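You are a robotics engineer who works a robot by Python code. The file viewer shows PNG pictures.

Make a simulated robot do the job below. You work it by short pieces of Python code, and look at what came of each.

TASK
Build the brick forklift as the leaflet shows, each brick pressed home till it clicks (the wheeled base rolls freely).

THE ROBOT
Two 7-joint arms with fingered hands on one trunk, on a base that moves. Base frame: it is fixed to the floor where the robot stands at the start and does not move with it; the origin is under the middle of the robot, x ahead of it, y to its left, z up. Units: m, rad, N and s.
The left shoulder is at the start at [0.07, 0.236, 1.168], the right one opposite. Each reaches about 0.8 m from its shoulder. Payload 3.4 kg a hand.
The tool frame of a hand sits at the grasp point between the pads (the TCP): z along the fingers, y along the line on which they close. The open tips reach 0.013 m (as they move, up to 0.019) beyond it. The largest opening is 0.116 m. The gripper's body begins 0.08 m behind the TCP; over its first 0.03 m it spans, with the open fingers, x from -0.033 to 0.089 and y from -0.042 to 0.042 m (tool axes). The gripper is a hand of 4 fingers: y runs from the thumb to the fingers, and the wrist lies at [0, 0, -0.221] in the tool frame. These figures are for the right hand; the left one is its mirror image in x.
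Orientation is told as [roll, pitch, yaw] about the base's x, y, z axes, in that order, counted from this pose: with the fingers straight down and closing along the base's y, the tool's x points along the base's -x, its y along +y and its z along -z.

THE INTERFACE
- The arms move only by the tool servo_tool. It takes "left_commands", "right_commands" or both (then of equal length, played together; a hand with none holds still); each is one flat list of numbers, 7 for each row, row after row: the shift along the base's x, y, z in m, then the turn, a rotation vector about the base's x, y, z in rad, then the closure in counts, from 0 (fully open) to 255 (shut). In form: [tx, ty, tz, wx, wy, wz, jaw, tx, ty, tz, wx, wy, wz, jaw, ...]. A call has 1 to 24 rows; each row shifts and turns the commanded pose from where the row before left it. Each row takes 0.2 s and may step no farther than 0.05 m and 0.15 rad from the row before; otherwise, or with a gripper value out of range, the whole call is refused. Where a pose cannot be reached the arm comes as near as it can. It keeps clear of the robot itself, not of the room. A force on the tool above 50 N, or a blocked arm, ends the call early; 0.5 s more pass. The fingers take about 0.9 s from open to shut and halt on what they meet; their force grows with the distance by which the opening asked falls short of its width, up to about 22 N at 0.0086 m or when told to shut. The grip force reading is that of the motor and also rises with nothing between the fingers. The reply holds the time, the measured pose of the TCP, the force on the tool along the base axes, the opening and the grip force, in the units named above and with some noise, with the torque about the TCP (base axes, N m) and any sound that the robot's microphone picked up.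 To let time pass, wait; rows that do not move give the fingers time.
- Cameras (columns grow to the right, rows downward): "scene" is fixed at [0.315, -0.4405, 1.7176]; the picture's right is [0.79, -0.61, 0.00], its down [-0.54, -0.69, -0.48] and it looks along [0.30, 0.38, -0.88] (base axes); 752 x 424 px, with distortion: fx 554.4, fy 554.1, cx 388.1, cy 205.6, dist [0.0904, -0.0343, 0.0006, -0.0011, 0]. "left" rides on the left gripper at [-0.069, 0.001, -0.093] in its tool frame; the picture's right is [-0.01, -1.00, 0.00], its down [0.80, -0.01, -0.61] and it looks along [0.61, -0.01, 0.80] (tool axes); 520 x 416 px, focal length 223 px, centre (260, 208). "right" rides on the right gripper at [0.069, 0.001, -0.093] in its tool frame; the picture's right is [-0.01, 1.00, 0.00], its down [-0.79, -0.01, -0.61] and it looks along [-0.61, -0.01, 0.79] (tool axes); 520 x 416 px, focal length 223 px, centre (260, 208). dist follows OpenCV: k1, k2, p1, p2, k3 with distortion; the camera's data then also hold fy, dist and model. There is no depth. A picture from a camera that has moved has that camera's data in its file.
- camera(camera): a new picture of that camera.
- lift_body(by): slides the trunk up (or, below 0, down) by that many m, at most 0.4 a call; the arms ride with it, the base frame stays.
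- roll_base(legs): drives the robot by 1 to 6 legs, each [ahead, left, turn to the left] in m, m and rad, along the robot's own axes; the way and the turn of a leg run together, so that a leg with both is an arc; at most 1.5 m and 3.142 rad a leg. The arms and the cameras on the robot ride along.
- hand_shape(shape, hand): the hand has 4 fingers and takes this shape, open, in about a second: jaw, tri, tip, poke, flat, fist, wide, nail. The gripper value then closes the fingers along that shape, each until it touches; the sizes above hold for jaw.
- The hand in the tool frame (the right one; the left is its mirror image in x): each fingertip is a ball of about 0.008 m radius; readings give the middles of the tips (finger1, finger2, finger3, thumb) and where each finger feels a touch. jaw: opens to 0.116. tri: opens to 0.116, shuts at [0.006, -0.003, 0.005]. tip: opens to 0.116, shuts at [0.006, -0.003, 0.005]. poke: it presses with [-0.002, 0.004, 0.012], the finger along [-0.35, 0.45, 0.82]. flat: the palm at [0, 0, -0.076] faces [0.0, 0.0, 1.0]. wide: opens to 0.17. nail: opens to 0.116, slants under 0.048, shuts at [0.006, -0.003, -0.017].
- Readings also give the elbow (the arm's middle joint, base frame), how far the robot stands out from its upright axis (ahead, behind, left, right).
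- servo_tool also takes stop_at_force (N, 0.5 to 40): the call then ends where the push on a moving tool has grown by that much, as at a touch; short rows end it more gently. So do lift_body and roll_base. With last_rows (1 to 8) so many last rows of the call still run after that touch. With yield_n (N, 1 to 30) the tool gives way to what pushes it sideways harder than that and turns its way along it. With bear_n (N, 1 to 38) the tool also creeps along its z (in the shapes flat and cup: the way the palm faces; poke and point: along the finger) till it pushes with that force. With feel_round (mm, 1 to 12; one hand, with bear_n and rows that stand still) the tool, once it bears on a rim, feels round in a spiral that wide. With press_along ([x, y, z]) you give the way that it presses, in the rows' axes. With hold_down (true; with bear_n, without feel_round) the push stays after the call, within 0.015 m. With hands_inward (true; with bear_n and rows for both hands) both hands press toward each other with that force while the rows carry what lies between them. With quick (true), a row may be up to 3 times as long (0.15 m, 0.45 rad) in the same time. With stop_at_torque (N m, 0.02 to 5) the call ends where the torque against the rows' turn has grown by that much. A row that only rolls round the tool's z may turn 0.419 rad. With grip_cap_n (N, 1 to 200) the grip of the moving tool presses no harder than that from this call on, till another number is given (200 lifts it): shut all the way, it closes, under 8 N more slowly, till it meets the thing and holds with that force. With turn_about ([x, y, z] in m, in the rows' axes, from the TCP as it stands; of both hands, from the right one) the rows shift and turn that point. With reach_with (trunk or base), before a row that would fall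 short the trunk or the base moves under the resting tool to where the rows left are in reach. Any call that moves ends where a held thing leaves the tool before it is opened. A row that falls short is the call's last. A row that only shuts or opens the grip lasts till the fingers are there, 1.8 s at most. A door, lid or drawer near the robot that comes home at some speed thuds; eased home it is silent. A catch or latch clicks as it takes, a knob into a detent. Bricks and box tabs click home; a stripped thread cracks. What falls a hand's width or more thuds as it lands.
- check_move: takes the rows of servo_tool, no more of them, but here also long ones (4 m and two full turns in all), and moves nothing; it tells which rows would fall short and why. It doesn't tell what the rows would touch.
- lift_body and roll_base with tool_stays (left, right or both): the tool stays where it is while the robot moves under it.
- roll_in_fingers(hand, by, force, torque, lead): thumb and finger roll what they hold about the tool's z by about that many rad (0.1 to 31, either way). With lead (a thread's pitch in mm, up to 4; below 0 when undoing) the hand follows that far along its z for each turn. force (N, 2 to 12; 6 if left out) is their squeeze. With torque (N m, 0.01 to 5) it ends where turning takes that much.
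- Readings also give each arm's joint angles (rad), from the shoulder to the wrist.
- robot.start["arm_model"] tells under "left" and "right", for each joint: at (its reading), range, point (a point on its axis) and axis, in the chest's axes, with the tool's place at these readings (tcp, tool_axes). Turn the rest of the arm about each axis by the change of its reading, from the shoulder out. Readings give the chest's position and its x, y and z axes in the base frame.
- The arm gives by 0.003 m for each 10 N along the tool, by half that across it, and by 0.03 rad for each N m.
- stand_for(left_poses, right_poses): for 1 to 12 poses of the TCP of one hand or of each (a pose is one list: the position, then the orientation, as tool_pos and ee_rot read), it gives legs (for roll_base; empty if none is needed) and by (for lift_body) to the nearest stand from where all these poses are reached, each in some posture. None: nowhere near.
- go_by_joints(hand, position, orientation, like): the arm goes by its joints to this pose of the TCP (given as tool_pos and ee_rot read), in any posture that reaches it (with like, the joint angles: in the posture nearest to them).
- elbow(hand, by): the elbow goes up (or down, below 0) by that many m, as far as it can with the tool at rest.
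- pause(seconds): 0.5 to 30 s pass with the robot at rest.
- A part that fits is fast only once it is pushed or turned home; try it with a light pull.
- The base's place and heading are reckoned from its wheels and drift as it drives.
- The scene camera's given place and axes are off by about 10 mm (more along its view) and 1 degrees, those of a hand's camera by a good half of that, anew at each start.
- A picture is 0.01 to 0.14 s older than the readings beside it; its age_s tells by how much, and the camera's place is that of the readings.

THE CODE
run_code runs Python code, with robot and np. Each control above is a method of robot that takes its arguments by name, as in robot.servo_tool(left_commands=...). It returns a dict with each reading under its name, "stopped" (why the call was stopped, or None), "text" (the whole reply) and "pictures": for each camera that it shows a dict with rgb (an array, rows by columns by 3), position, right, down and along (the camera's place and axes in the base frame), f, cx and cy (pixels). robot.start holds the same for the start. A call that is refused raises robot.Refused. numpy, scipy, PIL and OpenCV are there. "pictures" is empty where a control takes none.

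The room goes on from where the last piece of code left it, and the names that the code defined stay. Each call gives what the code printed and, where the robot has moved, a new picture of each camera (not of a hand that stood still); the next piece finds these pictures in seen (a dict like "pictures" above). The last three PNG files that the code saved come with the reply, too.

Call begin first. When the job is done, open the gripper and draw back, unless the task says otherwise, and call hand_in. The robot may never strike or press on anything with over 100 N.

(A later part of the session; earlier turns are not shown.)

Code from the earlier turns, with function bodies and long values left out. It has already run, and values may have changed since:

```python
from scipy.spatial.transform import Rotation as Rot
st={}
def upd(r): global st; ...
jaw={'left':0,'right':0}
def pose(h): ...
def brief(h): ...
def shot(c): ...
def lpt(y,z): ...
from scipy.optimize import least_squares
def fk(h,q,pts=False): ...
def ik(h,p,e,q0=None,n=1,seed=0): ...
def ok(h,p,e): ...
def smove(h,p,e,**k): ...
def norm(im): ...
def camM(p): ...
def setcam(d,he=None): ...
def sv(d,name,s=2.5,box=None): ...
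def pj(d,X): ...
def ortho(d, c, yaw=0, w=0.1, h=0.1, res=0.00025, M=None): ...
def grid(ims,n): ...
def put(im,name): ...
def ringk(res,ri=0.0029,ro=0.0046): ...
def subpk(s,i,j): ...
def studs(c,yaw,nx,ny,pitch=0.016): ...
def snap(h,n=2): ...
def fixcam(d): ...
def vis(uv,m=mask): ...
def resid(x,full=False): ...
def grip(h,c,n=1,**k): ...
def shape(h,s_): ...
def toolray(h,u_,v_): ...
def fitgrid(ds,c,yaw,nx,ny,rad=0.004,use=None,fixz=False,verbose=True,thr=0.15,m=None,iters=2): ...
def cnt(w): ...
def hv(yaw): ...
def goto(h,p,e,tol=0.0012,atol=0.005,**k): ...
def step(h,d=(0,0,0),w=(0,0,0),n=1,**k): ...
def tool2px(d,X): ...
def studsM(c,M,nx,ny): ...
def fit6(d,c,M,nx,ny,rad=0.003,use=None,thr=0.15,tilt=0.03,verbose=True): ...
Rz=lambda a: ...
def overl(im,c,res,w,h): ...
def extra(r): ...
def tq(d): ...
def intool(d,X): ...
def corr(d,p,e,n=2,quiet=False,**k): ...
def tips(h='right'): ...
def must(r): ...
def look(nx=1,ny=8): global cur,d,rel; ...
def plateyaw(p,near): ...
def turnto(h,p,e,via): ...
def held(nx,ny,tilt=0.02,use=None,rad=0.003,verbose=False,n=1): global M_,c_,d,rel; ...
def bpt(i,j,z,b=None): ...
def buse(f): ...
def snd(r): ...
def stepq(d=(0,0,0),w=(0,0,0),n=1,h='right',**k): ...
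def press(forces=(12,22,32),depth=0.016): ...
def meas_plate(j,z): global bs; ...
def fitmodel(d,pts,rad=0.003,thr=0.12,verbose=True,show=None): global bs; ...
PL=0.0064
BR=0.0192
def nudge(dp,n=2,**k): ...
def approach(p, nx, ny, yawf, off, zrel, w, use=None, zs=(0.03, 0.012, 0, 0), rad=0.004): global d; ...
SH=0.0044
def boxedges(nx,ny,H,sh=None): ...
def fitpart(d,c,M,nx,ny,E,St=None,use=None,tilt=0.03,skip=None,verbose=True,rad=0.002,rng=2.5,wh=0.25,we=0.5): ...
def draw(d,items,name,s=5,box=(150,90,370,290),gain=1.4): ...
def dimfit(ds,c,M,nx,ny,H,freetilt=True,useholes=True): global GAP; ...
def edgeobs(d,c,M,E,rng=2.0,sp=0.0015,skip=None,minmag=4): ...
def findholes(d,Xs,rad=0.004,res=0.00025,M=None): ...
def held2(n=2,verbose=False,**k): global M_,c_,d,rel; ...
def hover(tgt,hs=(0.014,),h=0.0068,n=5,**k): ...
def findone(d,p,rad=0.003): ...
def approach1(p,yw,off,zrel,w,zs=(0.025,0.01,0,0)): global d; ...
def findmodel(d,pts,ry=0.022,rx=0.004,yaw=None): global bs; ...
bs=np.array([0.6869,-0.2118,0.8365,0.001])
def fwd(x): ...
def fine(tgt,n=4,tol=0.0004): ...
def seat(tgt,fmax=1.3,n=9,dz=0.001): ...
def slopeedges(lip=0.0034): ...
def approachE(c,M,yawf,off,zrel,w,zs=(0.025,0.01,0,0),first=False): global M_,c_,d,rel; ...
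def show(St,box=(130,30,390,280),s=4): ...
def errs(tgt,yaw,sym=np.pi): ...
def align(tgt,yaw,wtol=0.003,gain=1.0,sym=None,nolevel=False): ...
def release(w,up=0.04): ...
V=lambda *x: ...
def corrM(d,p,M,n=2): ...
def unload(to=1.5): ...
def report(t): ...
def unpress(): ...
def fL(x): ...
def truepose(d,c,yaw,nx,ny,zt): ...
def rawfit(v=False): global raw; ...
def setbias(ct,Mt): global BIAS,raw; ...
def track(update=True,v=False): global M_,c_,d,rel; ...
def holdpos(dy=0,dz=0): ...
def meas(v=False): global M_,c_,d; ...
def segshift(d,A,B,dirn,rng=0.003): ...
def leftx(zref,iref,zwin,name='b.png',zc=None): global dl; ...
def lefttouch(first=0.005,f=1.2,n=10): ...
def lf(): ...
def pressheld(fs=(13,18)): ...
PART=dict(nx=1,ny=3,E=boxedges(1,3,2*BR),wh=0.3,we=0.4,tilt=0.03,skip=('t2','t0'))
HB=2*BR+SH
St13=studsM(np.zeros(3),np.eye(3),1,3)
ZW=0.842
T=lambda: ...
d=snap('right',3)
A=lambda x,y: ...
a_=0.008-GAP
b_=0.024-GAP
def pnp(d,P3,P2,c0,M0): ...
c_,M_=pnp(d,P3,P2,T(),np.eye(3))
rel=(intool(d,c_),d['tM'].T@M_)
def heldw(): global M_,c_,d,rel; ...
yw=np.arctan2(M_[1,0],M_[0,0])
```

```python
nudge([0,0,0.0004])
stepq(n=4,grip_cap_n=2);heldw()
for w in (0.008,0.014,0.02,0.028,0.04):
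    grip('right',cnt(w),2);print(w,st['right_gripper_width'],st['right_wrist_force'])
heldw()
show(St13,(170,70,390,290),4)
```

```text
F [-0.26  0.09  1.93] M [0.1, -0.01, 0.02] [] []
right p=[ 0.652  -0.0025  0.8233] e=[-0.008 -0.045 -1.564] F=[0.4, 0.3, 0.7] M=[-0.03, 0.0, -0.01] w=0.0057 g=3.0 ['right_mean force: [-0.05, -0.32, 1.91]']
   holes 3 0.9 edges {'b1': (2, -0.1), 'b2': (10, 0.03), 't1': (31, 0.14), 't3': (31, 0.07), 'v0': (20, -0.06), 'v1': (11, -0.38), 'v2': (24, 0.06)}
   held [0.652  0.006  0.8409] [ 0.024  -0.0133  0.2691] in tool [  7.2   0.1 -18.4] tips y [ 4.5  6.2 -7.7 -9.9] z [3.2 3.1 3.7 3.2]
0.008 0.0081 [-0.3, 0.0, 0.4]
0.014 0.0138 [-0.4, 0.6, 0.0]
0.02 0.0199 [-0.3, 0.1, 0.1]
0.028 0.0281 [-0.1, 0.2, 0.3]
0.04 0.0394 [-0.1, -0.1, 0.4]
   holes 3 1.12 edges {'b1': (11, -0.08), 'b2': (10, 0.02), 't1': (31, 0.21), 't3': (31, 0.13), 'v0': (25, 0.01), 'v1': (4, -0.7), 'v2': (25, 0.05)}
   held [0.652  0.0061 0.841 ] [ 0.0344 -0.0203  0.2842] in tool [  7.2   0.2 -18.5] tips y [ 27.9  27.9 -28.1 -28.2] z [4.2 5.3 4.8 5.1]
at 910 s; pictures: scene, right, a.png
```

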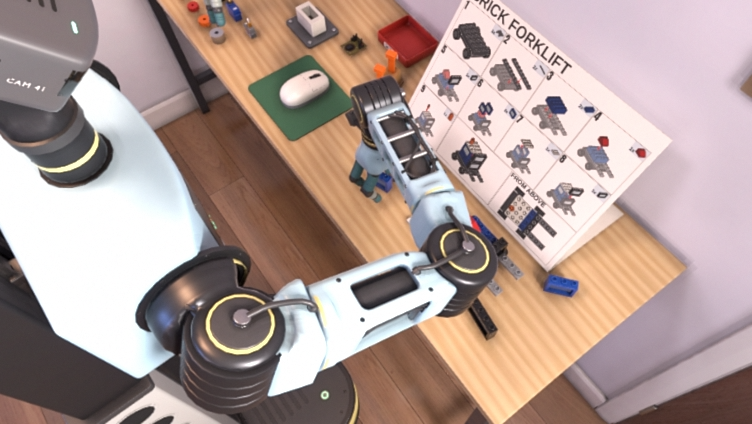

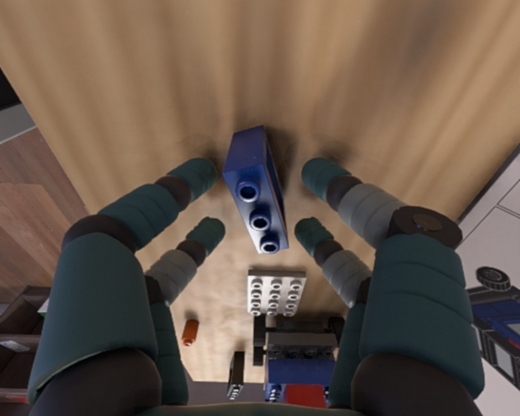

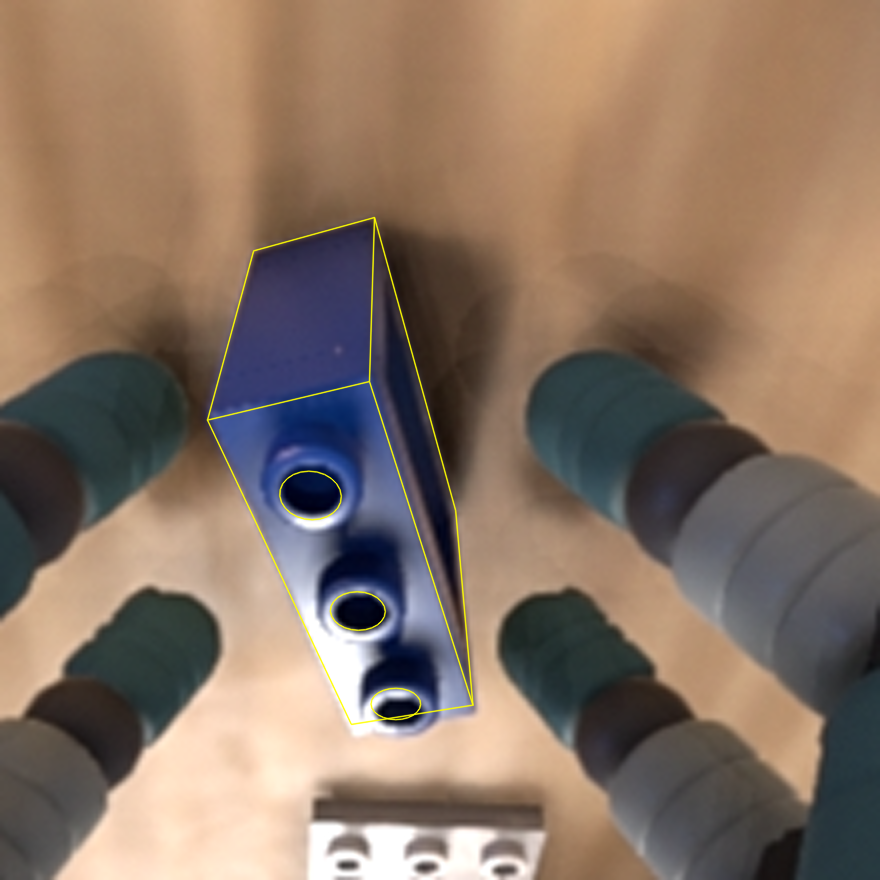

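```python
PART['tilt']=0.03
cw=c_.copy();cw[2]=0.842;Mw=Rz(np.arctan2(M_[1,0],M_[0,0]))
must(stepq([0,0,0.05],n=10,grip_cap_n=200))
must(smove('right',[cw[0],cw[1],0.878],[0,0,0.28-np.pi/2]));upd(robot.pause(seconds=0.5))
d=snap('right',2)
approachE(cw,Mw,lambda y:y-np.pi/2,0.001,-0.0037,0.028,zs=(0.022,0.01,0,0))
ct,Mt=truepose(d,c_,np.arctan2(M_[1,0],M_[0,0]),1,3,ZW)
print(ct,c_,np.arctan2(Mt[1,0],Mt[0,0]),np.arctan2(M_[1,0],M_[0,0]))
draw(d,[(c_,M_,PART['E'],St13,(255,255,0))],'a.png',5,(170,110,350,290))
```

```text
right p=[ 0.6516 -0.0031  0.8719] e=[-0.006 -0.042 -1.563] F=[1.0, -1.1, 0.1] M=[0.03, 0.01, 0.0] w=0.0396 g=0.0 []
right p=[0.6525 0.0068 0.8789] e=[-0.002 -0.002 -1.289] F=[0.7, -0.6, 0.5] M=[0.0, 0.02, -0.01] w=0.0396 g=0.0 []
    [0.6522 0.0077 0.8403] in tool [ 0.82  0.39 17.98] dyaw 0.0003 [-0.1, -0.1, 0.5]
    [0.6521 0.0074 0.8412] in tool [0.39 0.5  5.4 ] dyaw -0.0008 [0.1, 0.2, 0.5]
    [0.6522 0.0083 0.8418] in tool [ 1.17  0.4  -3.69] dyaw 0.0037 [0.3, 0.3, 0.0]
    [0.6522 0.0075 0.8417] in tool [ 1.5  -0.8  -3.78] dyaw 0.0005 [0.4, -0.2, -0.4]
fit [0.652  0.0082 0.8431 0.2879] n [3] rms px 0.1
   true z 0.842 diff 1.0765912888834883
[0.652  0.0082 0.8431] [0.6522 0.0075 0.8417] 0.28793754350333756 0.28224884204841555
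at 919 s; pictures: scene, right, a.png
```

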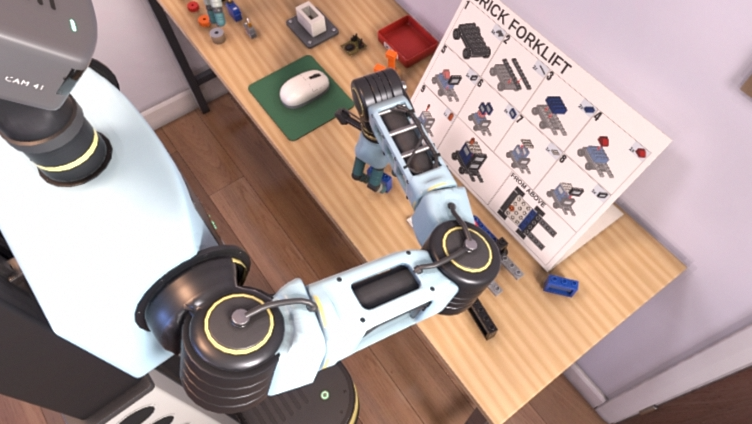

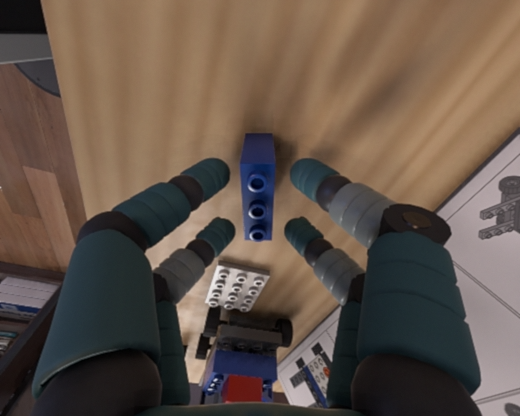

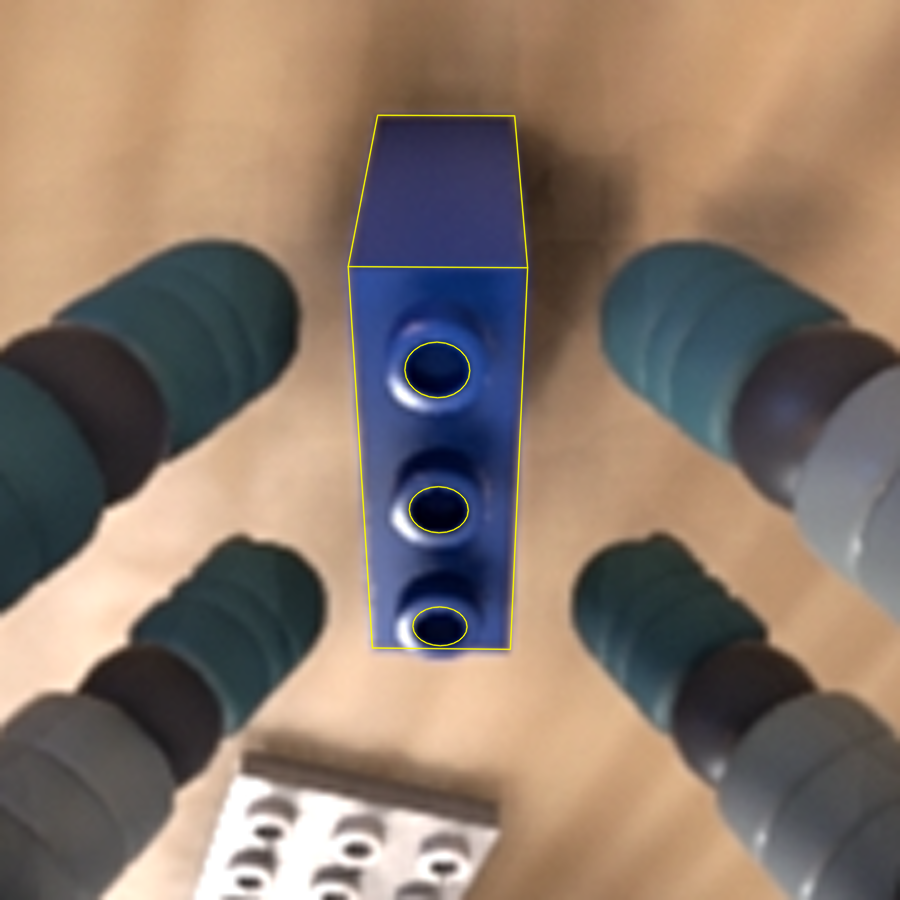

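```python
nudge(d['tM']@V(0.0012,-0.0008,0))
d=snap('right',3);c_,M_=fitpart(d,c_,M_,**{**PART,'tilt':0.002})
ct,Mt=truepose(d,c_,np.arctan2(M_[1,0],M_[0,0]),1,3,ZW)
ct=(ct+c_)/2;Mt=Rz((np.arctan2(Mt[1,0],Mt[0,0])+np.arctan2(M_[1,0],M_[0,0]))/2)
setbias(ct,Mt);rel=(intool(d,ct),d['tM'].T@Mt);print(rel[0]*1000)
jaw['right']=255
r=stepq(n=8,grip_cap_n=4);track()
r=stepq(n=4,grip_cap_n=200);track();print(tips())
must(stepq([0,0,0.02],n=5));track()
print(Rot.from_matrix(rel[1]).as_euler('xyz'))
draw(d,[(c_,M_,PART['E'],St13,(255,255,0))],'b.png',5,(170,110,350,290))
t=T()
must(smove('right',[0.652,0.005,0.95],[0,0,-1.58]))
must(smove('right',[t[0],t[1],0.95],[0,0,-1.58]))
must(smove('right',[t[0]-0.003,t[1],0.93],[0,0,-1.58]));upd(robot.pause(seconds=0.5))
track(False)
MP=[(0,j,0) for j in range(4)]+[(1,1,PL+2*BR),(1,2,PL+2*BR),(1,3,PL+BR),(2,3,PL+BR)]
findmodel(d,MP,ry=0.012,rx=0.006);report(T())
show(St13,(190,70,370,260),5)
```

```text
F [-0.09 -0.03 -0.25] M [0.02, 0.0, 0.01] [] []
   holes 3 0.48 edges {'b2': (10, -0.07), 't1': (31, 0.04), 't3': (31, -0.03), 'v1': (25, -0.0), 'v2': (25, -0.1)}
fit [0.6521 0.0086 0.8433 0.2866] n [3] rms px 0.06
   true z 0.842 diff 1.2490220332114221
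   bias [0.0126 0.774  0.8376] [-22.45     5.5866   1.5228]
[ 1.0039 -0.5212 -4.9669]
right p=[0.6534 0.0067 0.837 ] e=[-0.005  0.    -1.289] F=[0.8, 0.5, -0.2] M=[-0.03, 0.02, -0.01] w=0.0128 g=4.0 ['right_mean force: [0.05, -0.09, -0.1]']
   in tool [ 2.12  1.8  -6.91] change [ 1.12  2.32 -1.94] [180.6 -10.   38.2]
right p=[0.6534 0.0067 0.837 ] e=[-0.005  0.    -1.289] F=[-0.3, 0.2, 1.2] M=[-0.02, 0.0, 0.01] w=0.0128 g=21.8 ['right_mean force: [-0.1, 0.15, -0.02]']
   in tool [ 2.64  1.91 -8.3 ] change [ 0.52  0.11 -1.39] [ 9.1 -1.1 11.7]
tips y [ 14.3  11.5 -12.9 -11.4] z [4.5 3.4 4.2 3. ]
right p=[0.6534 0.0075 0.8568] e=[-0.005  0.    -1.289] F=[0.7, -0.2, -0.4] M=[0.02, 0.01, 0.02] w=0.0128 g=22.2 []
   in tool [ 4.01  2.15 -8.55] change [ 1.37  0.24 -0.25] [ 18.6 -36.9   6.4]
[ 3.0886 -0.201   1.6327]
right p=[0.6511 0.0052 0.9514] e=[ 0.003 -0.004 -1.576] F=[0.3, -0.1, -0.2] M=[-0.03, 0.0, -0.02] w=0.0128 g=21.5 ['right_touch: [[0.0191, 0.0085, 0.0042], [-0.0178, 0.0079, 0.0032], [-0.0192, -0.0078, 0.0039], [0.0188, -0.0053, 0.0026]]']
right p=[ 0.6654 -0.1971  0.9487] e=[-0.001  0.004 -1.582] F=[0.0, 0.4, -0.5] M=[0.02, 0.0, -0.01] w=0.0126 g=22.1 ['right_touch: [[0.0189, 0.0088, 0.0041], [-0.0183, 0.0076, 0.004], [-0.0195, -0.0084, 0.0043], [0.0198, -0.0067, 0.0035]]']
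right p=[ 0.6651 -0.1945  0.9303] e=[-0.002 -0.002 -1.583] F=[0.3, 0.4, -0.5] M=[0.01, 0.01, 0.02] w=0.0126 g=22.5 ['right_touch: [[0.0188, 0.0083, 0.0037], [-0.0173, 0.0073, 0.0047], [-0.0186, -0.0074, 0.004], [0.019, -0.0065, 0.0034]]']
   in tool [ 4.99  2.24 -4.81] change [0.98 0.09 3.74] [ 19.3 -56.3  -8.4]
   shift [ 0.4 -0. ] score 0.3939551 next 0.14320831
   model [ 0.6905 -0.2032  0.8379 -0.024 ] n 8 / 8 rms 0.27
   ERR mm [  8.14  -3.29 -37.72] mrad [  44.9 -203.3   44.8] in tool [ 4.   2.1 -8.5] model [ 0.6905 -0.2032  0.8379 -0.024 ]
at 930 s; pictures: scene, right, b.png, a.png
```

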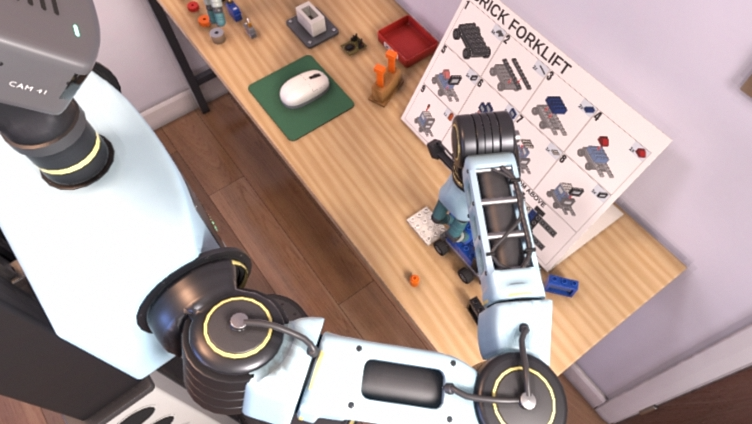

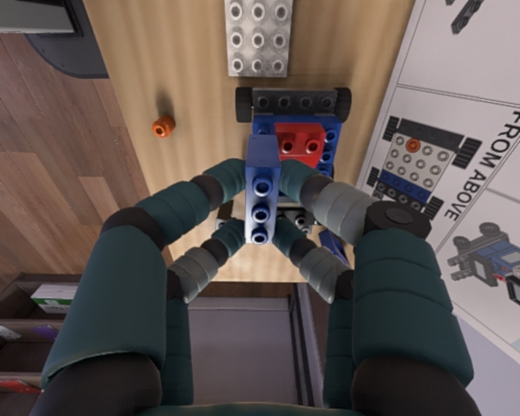

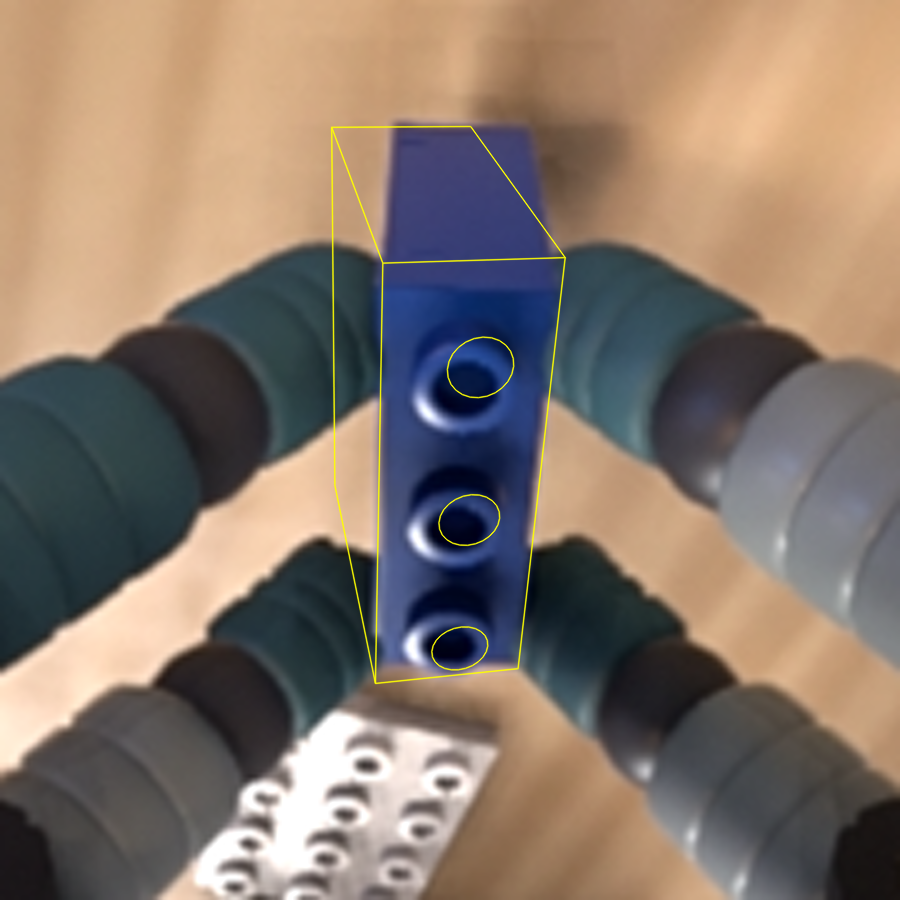

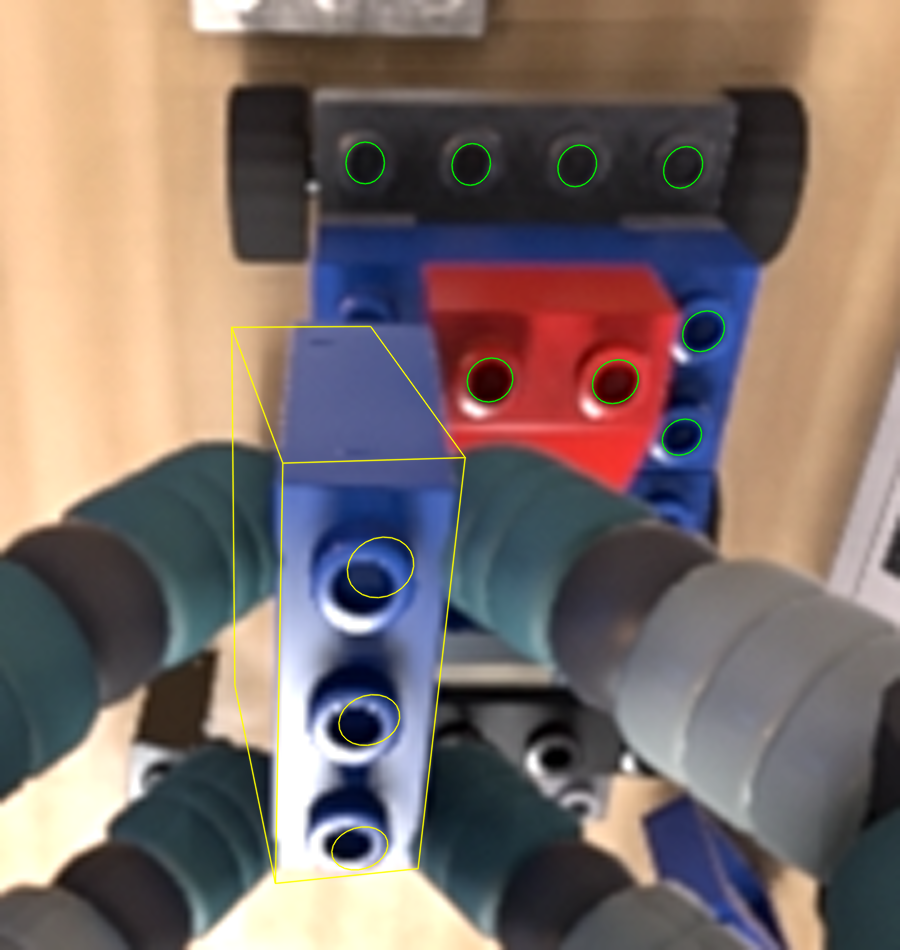

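```python
P3=np.array([[0,0.016,0],[0,0,0],[0,-0.016,0],[-a_,b_,-SH],[a_,b_,-SH],[-a_,b_,-HB],[a_,b_,-HB]])
P2=np.array([A(364,590),A(357,726),A(351,846),A(276,485),A(452,487),A(296,321),A(431,325)])
c0,M0=pnp(d,P3,P2,T()+V(0,0,0.035),np.eye(3));print(intool(d,c0)*1000,Rot.from_matrix(M0).as_euler('xyz'))
PART['skip']=('t0',)
c_,M_=fitpart(d,c0,M0,**PART,rng=1.5);print(intool(d,c_)*1000,Rot.from_matrix(M_).as_euler('xyz'))
PART['skip']=('t0','t2')
c2,M2=fitpart(d,c0,M0,**PART,rng=1.5);print(intool(d,c2)*1000,Rot.from_matrix(M2).as_euler('xyz'))
rel=(intool(d,c_),d['tM'].T@M_);report(T())
show(St13,(190,70,370,260),5)
```

```text
pnp rms 0.38441243939928627
[ 0.7263  1.0146 -5.694 ] [ 0.025   0.0008 -0.0391]
   holes 3 1.32 edges {'b2': (10, 0.06), 't1': (31, 0.08), 't2': (9, 0.02), 't3': (31, 0.35), 'v1': (25, -0.09), 'v2': (25, 0.6)}
[-0.5772  0.7829 -2.9343] [ 0.0382  0.0039 -0.0527]
   holes 3 1.31 edges {'b2': (10, 0.05), 't1': (31, 0.08), 't3': (31, 0.35), 'v1': (25, -0.09), 'v2': (25, 0.6)}
[-0.5888  0.7823 -2.9369] [ 0.0386  0.0039 -0.0528]
   ERR mm [  0.97  -2.07 -31.22] mrad [-38.4  -2.4  28.8] in tool [-0.6  0.8 -2.9] model [ 0.6905 -0.2032  0.8379 -0.024 ]
at 930 s; pictures: a.png
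```

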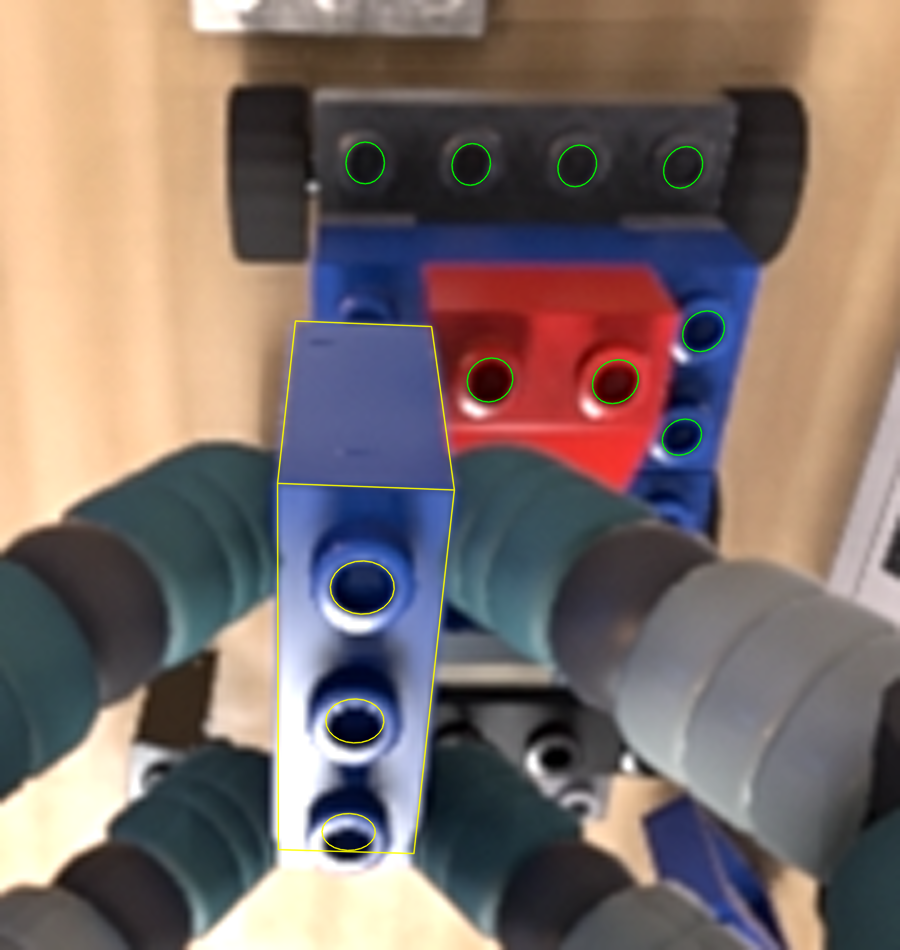

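```python
def fitw(d,c,M,nx,ny,E,St=None,skip=('t0',),tilt=0.05,verbose=True,rng=1.5,wh=0.2,we=1.0,rad=0.002,use=None):
    c=np.array(c,float);M0=M.copy();x=np.r_[c,0,0,0,0.]
    St=studsM(np.zeros(3),np.eye(3),nx,ny) if St is None else np.array(St)
    cen=np.mean([(e[0]+e[1])/2 for e in E],0)
    for it in range(3):
        Mx=M0@Rot.from_rotvec(x[3:6]).as_matrix();Xs=x[:3]+St@Mx.T
        o=findholes(d,Xs,rad,M=Mx);v=(o[:,2]>0.1)
        if use is not None: v&=np.array(use,bool)
        eo=edgeobs(d,x[:3],Mx,E,rng=rng,skip=skip)
        EP=np.array([e[0] for e in eo]);EN=np.array([e[1] for e in eo]);ED=np.array([e[2] for e in eo]);nm=np.array([e[3] for e in eo])
        SX=np.where(np.abs(EP[:,0])>0.0075,np.sign(EP[:,0]),0)*(nm!='t2')*(nm!='b2')*(nm!='t0')*(nm!='b0')
        wt=np.array([1/np.sqrt(max(1,(nm==k).sum()/10)) for k in nm])
        def f(y):
            My=M0@Rot.from_rotvec(y[3:6]).as_matrix();EQ=EP.copy();EQ[:,0]+=SX*y[6]
            return np.r_[(pj(d,y[:3]+St@My.T)-o[:,:2])[v].ravel()/wh,wt*((pj(d,y[:3]+EQ@My.T)*EN).sum(1)-ED)/we,y[3:5]/tilt,y[5]/0.1,(y[:3]-c)/0.005,y[6]/0.001]
        s=least_squares(f,x,x_scale=0.001,loss='soft_l1',f_scale=1.5);x=s.x
    Mx=M0@Rot.from_rotvec(x[3:6]).as_matrix()
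    if verbose:
        re=s.fun[2*v.sum():-7]*we/wt
        print('   holes',v.sum(),(s.fun[:2*v.sum()].std()*wh).round(2),'dw',round(x[6]*1000,2),{str(k):float(np.median(re[nm==k]).round(2)) for k in sorted(set(nm))},'in tool',(intool(d,x[:3])*1000).round(2),(Rot.from_matrix(Mx).as_euler('xyz')*1000).round(1))
    return x[:3],Mx
for k in range(3):
    d=snap('right',3);c_,M_=fitw(d,c0,M0,1,3,PART['E'])
rel=(intool(d,c_),d['tM'].T@M_);report(T())
show(St13,(190,70,370,260),5)
```

```text
holes 3 0.1 dw -0.25 {'b2': -0.07, 't1': 0.34, 't2': 0.39, 't3': 0.35, 'v1': -0.32, 'v2': 0.31} in tool [ 1.29  0.82 -6.57] [ 17.6   7.2 -52.1]
   holes 3 0.1 dw -0.25 {'b2': -0.08, 't1': 0.34, 't2': 0.43, 't3': 0.35, 'v1': -0.31, 'v2': 0.3} in tool [ 1.28  0.82 -6.56] [ 17.6   7.  -52. ]
   holes 3 0.1 dw -0.25 {'b2': -0.07, 't1': 0.33, 't2': 0.46, 't3': 0.35, 'v1': -0.31, 'v2': 0.36} in tool [ 1.29  0.82 -6.57] [ 17.7   7.3 -52.4]
   ERR mm [  1.1   -3.08 -34.83] mrad [-18.   -6.7  28.4] in tool [ 1.3  0.8 -6.6] model [ 0.6905 -0.2032  0.8379 -0.024 ]
at 930 s; pictures: a.png
```

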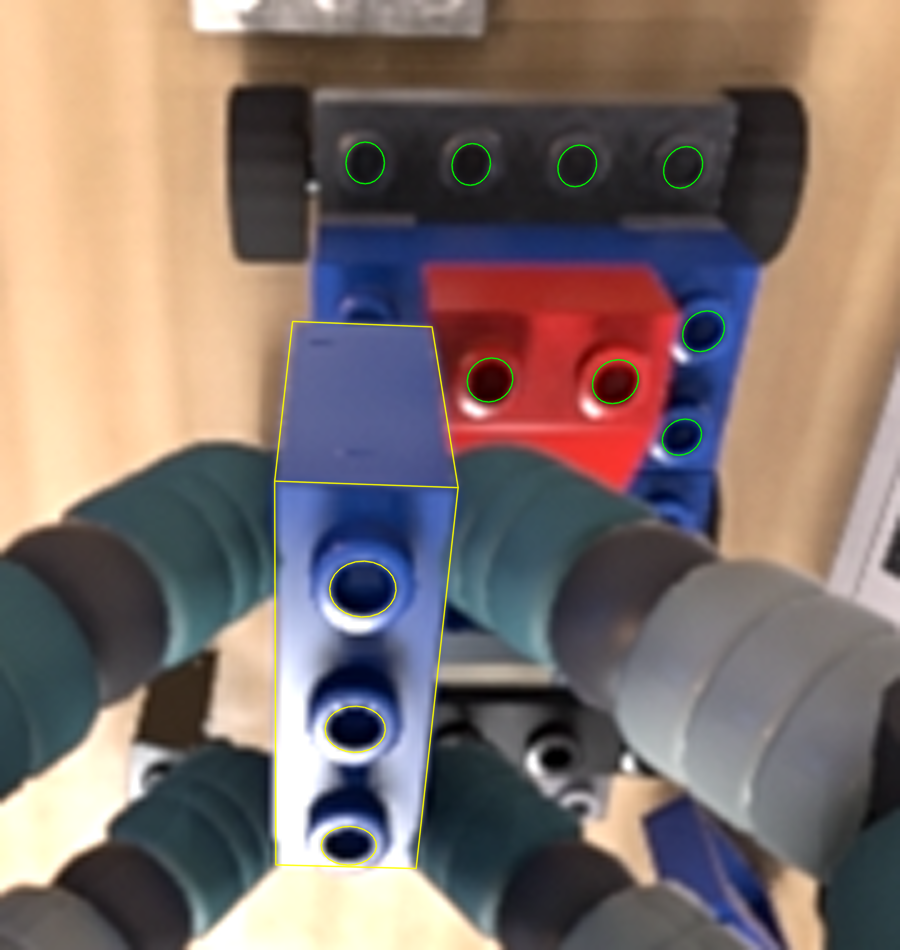

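```python
rel=(V(0.00085,0.00082,-0.0057),rel[1])
def chk(upd_=False):
    global rel
    c,M=fitw(d,tq(d)+d['tM']@rel[0],d['tM']@rel[1],PART['nx'],PART['ny'],PART['E'])
    if upd_: rel=(intool(d,c),d['tM'].T@M)
meas();report(T())
align(T()+V(-0.0025,0,0.025),bs[3]);meas();report(T());chk()
align(T()+V(-0.0025,0,0.015),bs[3],wtol=0.005);meas();report(T());chk()
align(T()+V(-0.0015,0,0.008),bs[3],wtol=0.006);meas();report(T());chk()
fine(lambda:T()+V(-0.0001,0,0.0065));chk()
show(St13,(190,70,370,260),5)
```

```text
ERR mm [  1.1   -2.63 -33.97] mrad [-18.   -6.7  28.3] in tool [ 0.8  0.8 -5.7] model [ 0.6905 -0.2032  0.8379 -0.0242]
   ERR mm [  1.33   0.96 -25.62] mrad [-1.1  1.4 -9.2] in tool [ 0.8  0.8 -5.7] model [ 0.6904 -0.2033  0.8378 -0.0265]
   holes 3 0.09 dw -0.15 {'b2': 0.0, 't1': 0.55, 't2': 0.44, 't3': 0.54, 'v1': -0.4, 'v2': 0.4} in tool [ 1.31  0.83 -6.57] [  1.1  -0.5 -15.3]
   ERR mm [  3.2   -1.18 -15.16] mrad [ 1.  -1.6  1.8] in tool [ 0.8  0.8 -5.7] model [ 0.6904 -0.2029  0.8374 -0.0226]
   holes 3 0.09 dw -0.22 {'b2': -0.03, 't1': 0.39, 't2': 0.71, 't3': 0.06, 'v1': -0.2, 'v2': 0.13} in tool [ 1.27  0.56 -6.71] [ -5.7  -5.2 -21.2]
   ERR mm [ 1.74  0.74 -8.11] mrad [ 1.  -2.6  5.2] in tool [ 0.8  0.8 -5.7] model [ 0.6901 -0.2032  0.8371 -0.0212]
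   holes 3 0.1 dw -0.19 {'b2': -0.01, 't1': 0.48, 't2': 0.68, 't3': 0.16, 'v1': -0.23, 'v2': 0.41} in tool [ 1.22  0.54 -6.62] [ -3.3  -1.8 -24.2]
F [-0.13 -0.21 -0.49] M [-0.04, 0.0, -0.01] [] []
   ERR mm [-0.01 -0.38 -7.19] mrad [-1.  -1.6  3.3] in tool [ 0.8  0.8 -5.7] model [ 0.6901 -0.2025  0.8381 -0.0221]
   holes 3 0.11 dw -0.16 {'b2': -0.03, 't1': 0.59, 't2': 0.66, 't3': 0.17, 'v1': -0.07, 'v2': 0.28} in tool [ 1.16  0.53 -6.58] [ -2.2  -8.1 -22.3]
at 935 s; pictures: scene, right, a.png
```

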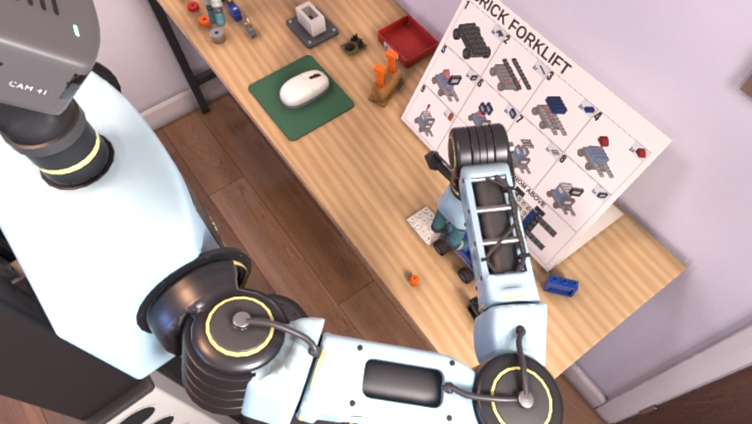

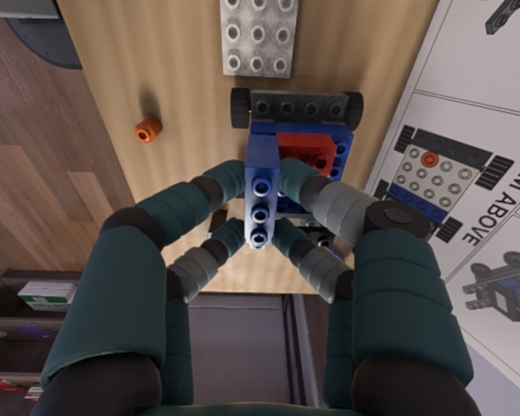

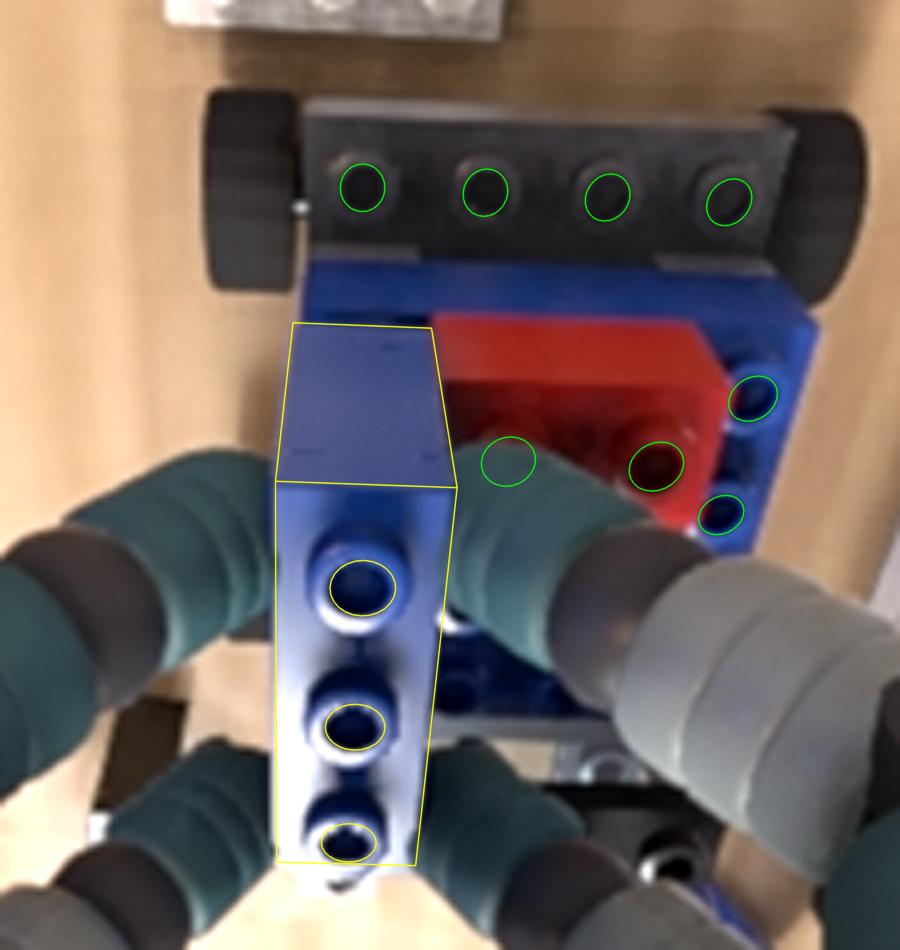

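```python
rel=(V(0.0011,0.0006,-0.0057),rel[1])
meas();report(T());fine(lambda:T()+V(-0.0001,0,0.0062),tol=0.0003)
seat(T,fmax=1.3,n=7);chk()
print(st['right_touch'],tips())
show(St13,(190,70,370,260),5)
```

```text
ERR mm [ 0.22 -0.63 -7.19] mrad [-1.  -1.6  3.2] in tool [ 1.1  0.6 -5.7] model [ 0.6901 -0.2025  0.8381 -0.0222]
F [0.03 0.03 0.17] M [0.02, -0.05, 0.01] [] []
   ERR mm [ 0.44  0.36 -6.81] mrad [-1.  -1.6  2.2] in tool [ 1.1  0.6 -5.7] model [ 0.6905 -0.2024  0.8381 -0.0241]
F [0.14 0.01 0.47] M [0.01, 0.0, 0.01] [] []
   ERR mm [ 0.11  0.4  -6.46] mrad [ 0.  -1.6  3.6] in tool [ 1.1  0.6 -5.7] model [ 0.6906 -0.2025  0.8381 -0.0218]
F [-0.42 -0.15 -0.12] M [0.02, -0.01, 0.02] [] []
   ERR mm [-0.37 -0.26 -6.26] mrad [-3.  -0.7  2.8] in tool [ 1.1  0.6 -5.7] model [ 0.69   -0.2023  0.8377 -0.0235]
F [0.17 0.11 0.12] M [0.03, 0.05, 0.0] [] []
   ERR mm [-0.12  0.55 -6.84] mrad [ 0.  -1.6  4.1] in tool [ 1.1  0.6 -5.7] model [ 0.69   -0.2029  0.8379 -0.0203]
F [-0.03  0.33  0.08] M [0.0, 0.0, 0.01] [] []
   ERR mm [-0.47 -0.43 -5.2 ] mrad [ 0.  -1.6  4. ] in tool [ 1.1  0.6 -5.7] model [ 0.6898 -0.2025  0.8376 -0.0203]
F [ 0.11  0.04 -0.01] M [-0.02, -0.01, -0.01] [] []
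   ERR mm [ 0.5  -0.22 -4.86] mrad [ 0.  -1.6  4.2] in tool [ 1.1  0.6 -5.7] model [ 0.6902 -0.2032  0.8376 -0.0202]
F [-0.13  0.11 -0.62] M [0.0, -0.04, 0.01] [] []
   ERR mm [-0.16  0.07 -4.12] mrad [-1.  -1.6  3.3] in tool [ 1.1  0.6 -5.7] model [ 0.6904 -0.2028  0.8369 -0.021 ]
F [0.25 0.17 0.13] M [-0.01, 0.03, 0.0] [] []
   ERR mm [ 0.81  0.45 -2.58] mrad [-1.  -1.6  3.5] in tool [ 1.1  0.6 -5.7] model [ 0.6913 -0.2018  0.8373 -0.0209]
F [-0.13  0.05 -0.14] M [0.0, -0.01, 0.04] [] []
   ERR mm [-0.   -0.34 -2.28] mrad [-1.  -1.6  5.2] in tool [ 1.1  0.6 -5.7] model [ 0.6899 -0.2031  0.8376 -0.0192]
F [ 0.29  0.05 -0.06] M [0.02, 0.02, 0.0] [] []
   ERR mm [ 0.01 -0.28 -2.29] mrad [-1.  -1.6  5.5] in tool [ 1.1  0.6 -5.7] model [ 0.6899 -0.203   0.8376 -0.0189]
F [-0.06  0.21  3.48] M [0.04, 0.02, 0.0] [] []
   ERR mm [-0.2  -0.22 -1.8 ] mrad [-1.  -2.6  5.7] in tool [ 1.1  0.6 -5.7] model [ 0.6899 -0.2022  0.8377 -0.0217]
   holes 3 0.1 dw -0.16 {'b2': -0.08, 't1': 0.31, 't2': 0.59, 't3': 0.35, 'v1': -0.29, 'v2': 0.29} in tool [ 0.93  0.29 -6.19] [  0.1  -8.5 -28.7]
[[0.0182, 0.0089, 0.0045], [-0.018, 0.0071, 0.0036], [-0.0193, -0.0086, 0.0038], [0.019, -0.0081, 0.0039]] tips y [ 13.3  11.5 -12.9 -12.6] z [4.4 3.4 4.2 3.8]
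at 948 s; pictures: scene, right, a.png
```

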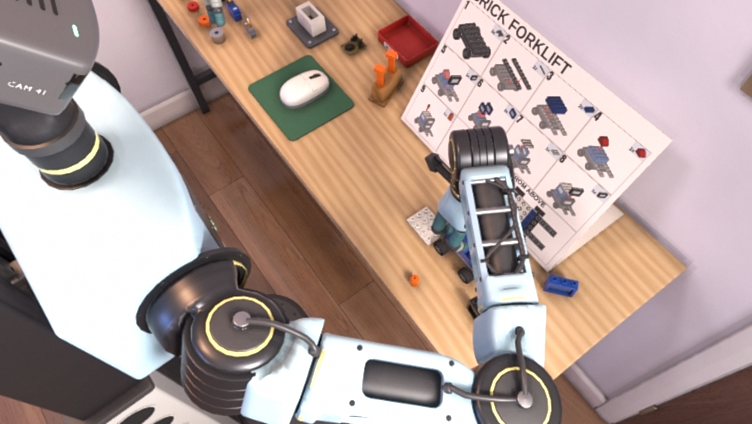

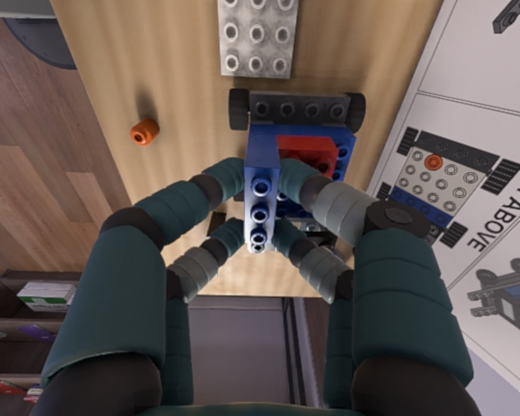

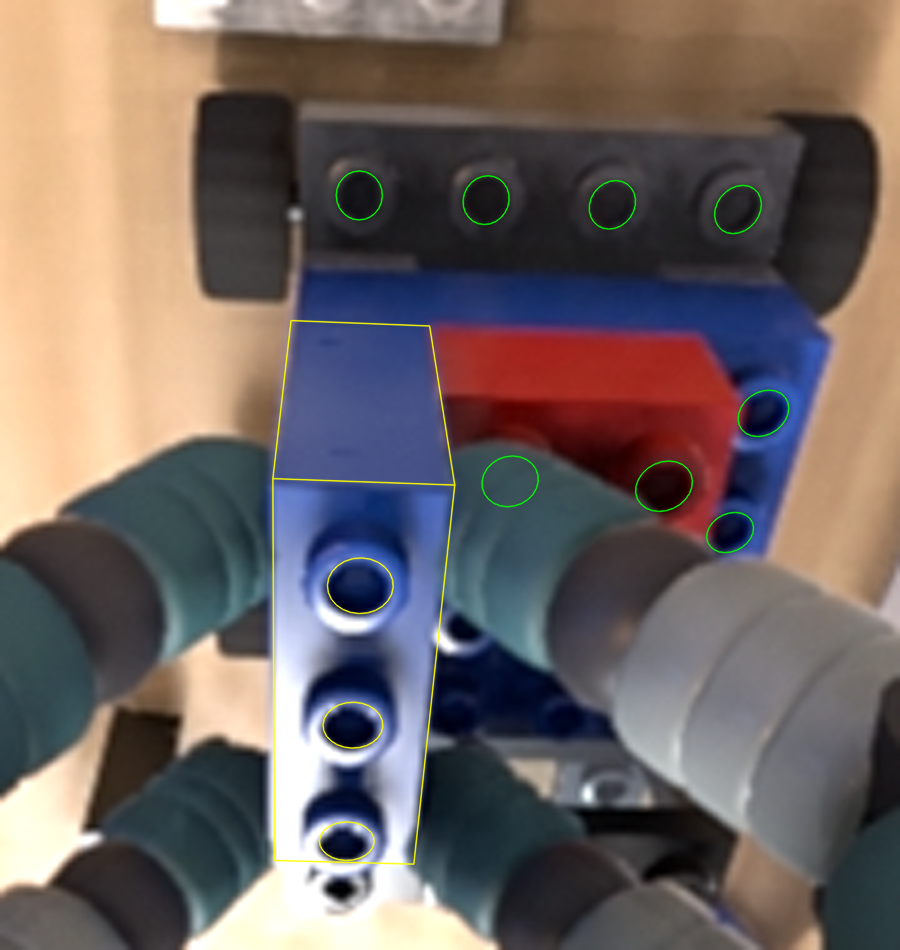

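```python
r=stepq(n=8,bear_n=8);meas();report(T());chk()
release(0.026,up=0.03)
upd(robot.pause(seconds=0.5));d=snap('right',3)
MP=[(0,j,0) for j in range(4)]+[(1,1,PL+2*BR),(1,2,PL+2*BR),(1,3,PL+BR),(2,3,PL+BR)]
findmodel(d,MP,ry=0.012,rx=0.004)
c_,M_=fitw(d,T(),Rz(bs[3]),1,3,PART['E']);report(T())
show(St13,(190,70,370,260),5)
```

```text
right p=[ 0.6662 -0.1948  0.897 ] e=[ 0.008 -0.022 -1.556] F=[-0.7, 0.0, 6.5] M=[-0.07, 0.02, -0.02] w=0.0131 g=22.2 ['right_mean force: [-0.52, -0.09, 6.76]']
   ERR mm [-0.52 -0.31 -1.2 ] mrad [1.9 1.4 5.3] in tool [ 1.1  0.6 -5.7] model [ 0.6906 -0.2021  0.8369 -0.02  ]
   holes 3 0.09 dw -0.13 {'b2': -0.03, 't1': 0.46, 't2': 0.59, 't3': 0.23, 'v1': -0.3, 'v2': 0.28} in tool [ 0.8   0.36 -6.83] [ -2.   -3.8 -21. ]
right p=[ 0.6659 -0.1951  0.8974] e=[ 0.008 -0.02  -1.556] F=[0.1, 0.5, 4.3] M=[0.01, 0.01, 0.02] w=0.0131 g=22.1 []
right p=[ 0.6665 -0.1965  0.8973] e=[ 0.006 -0.019 -1.557] F=[-0.7, 0.2, 2.0] M=[-0.01, 0.04, 0.02] w=0.0131 g=22.3 []
right p=[ 0.6662 -0.1961  0.8973] e=[ 0.006 -0.019 -1.554] F=[-0.4, 0.6, 1.2] M=[-0.03, -0.02, -0.02] w=0.0131 g=22.0 []
right p=[ 0.666  -0.196   0.8975] e=[ 0.005 -0.02  -1.555] F=[0.2, 0.6, 2.7] M=[0.01, 0.0, 0.02] w=0.0136 g=1.9 ['right_mean force: [0.23, -0.07, 1.88]']
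right p=[ 0.6666 -0.1954  0.9282] e=[ 0.006 -0.018 -1.554] F=[-0.1, -1.0, 0.6] M=[0.0, 0.0, 0.01] w=0.0257 g=0.1 []
   shift [ 0.  -0.4] score 0.3898392 next 0.15273586
   model [ 0.6901 -0.2021  0.8377 -0.0241] n 8 / 8 rms 0.3
   holes 3 0.08 dw -0.17 {'b2': -0.09, 't1': 0.16, 't2': 0.11, 't3': 0.02, 'v1': -0.07, 'v2': -0.07} in tool [ 2.06 -0.06 23.79] [  7.2  -6.6 -23. ]
   ERR mm [-0.65 -0.43 -2.46] mrad [-7.   6.8 -1.1] in tool [ 1.1  0.6 -5.7] model [ 0.6901 -0.2021  0.8377 -0.0241]
at 959 s; pictures: scene, right, a.png
```

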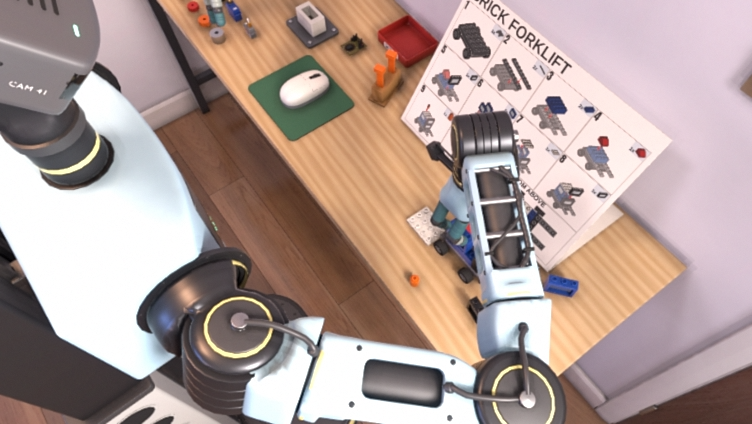

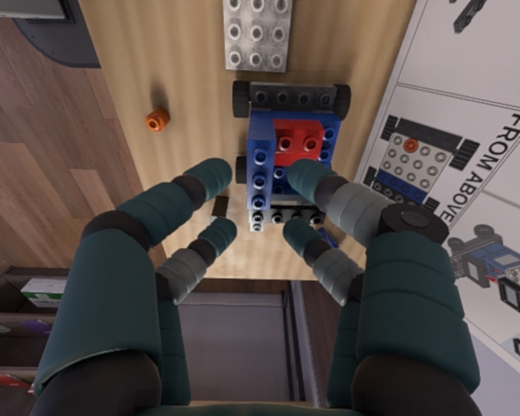

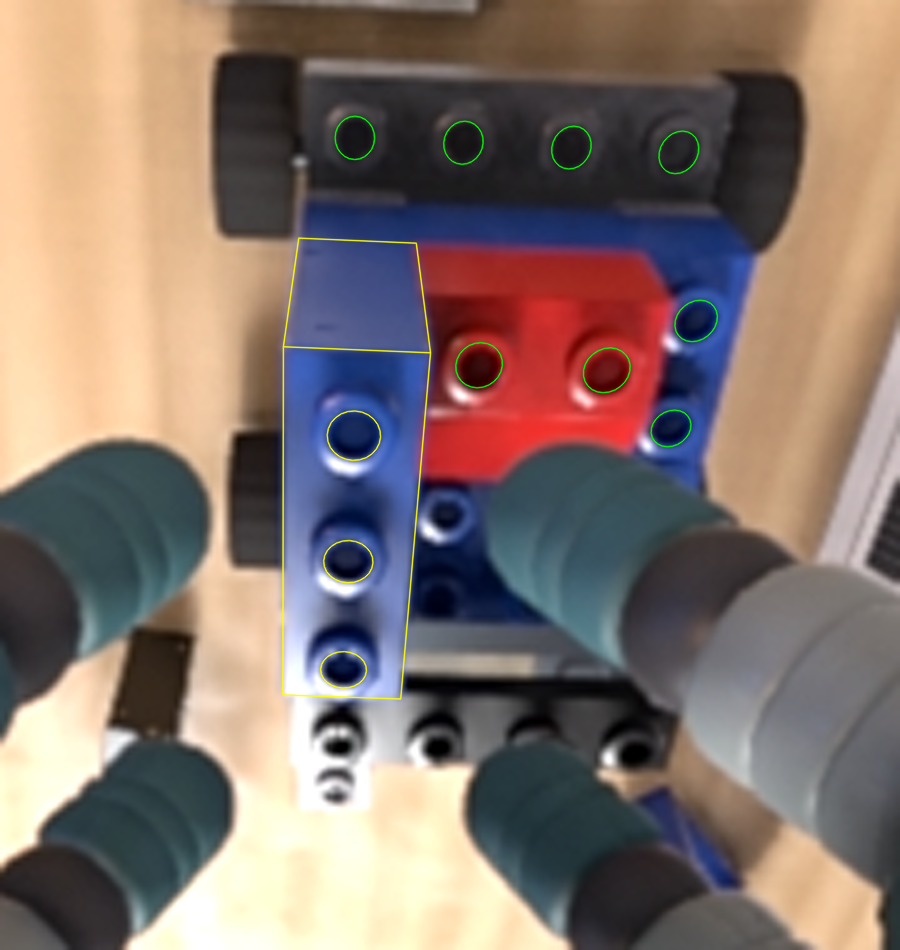

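```python
def toppress_prep(tg,yw,dz=0.021):
    global d
    corr(d,[tg[0],tg[1],tg[2]+dz+0.004],[0,0,yw],quiet=True);d=snap('right')
    grip('right',255,3,grip_cap_n=200)
    for k in range(3):
        d=snap('right');e=V(tg[0],tg[1],tg[2]+dz)-tq(d)
        if np.abs(e[:2]).max()<0.0006 and abs(e[2])<0.0015: break
        nudge(e)
    d=snap('right');print('target in tool',intool(d,tg)*1000,brief('right'),tips())
toppress_prep(c_.copy(),bs[3]-np.pi/2)
show(St13,(190,70,370,260),5)
```

```text
F [-0.02 -0.19 -0.31] M [-0.03, -0.03, 0.0] [] []
F [-0.05 -0.05 -0.38] M [0.01, 0.01, -0.02] [] []
target in tool [-0.0087  0.1437 20.9083] right p=[ 0.6669 -0.1939  0.9257] e=[ 0.003 -0.006 -1.597] F=[-0.4, 0.1, 0.3] M=[0.01, 0.01, -0.02] w=0.0 g=21.8 tips y [ 6.5  6.2 -2.4 -3.3] z [3.4 3.7 3.7 4.2]
at 964 s; pictures: scene, right, a.png
```

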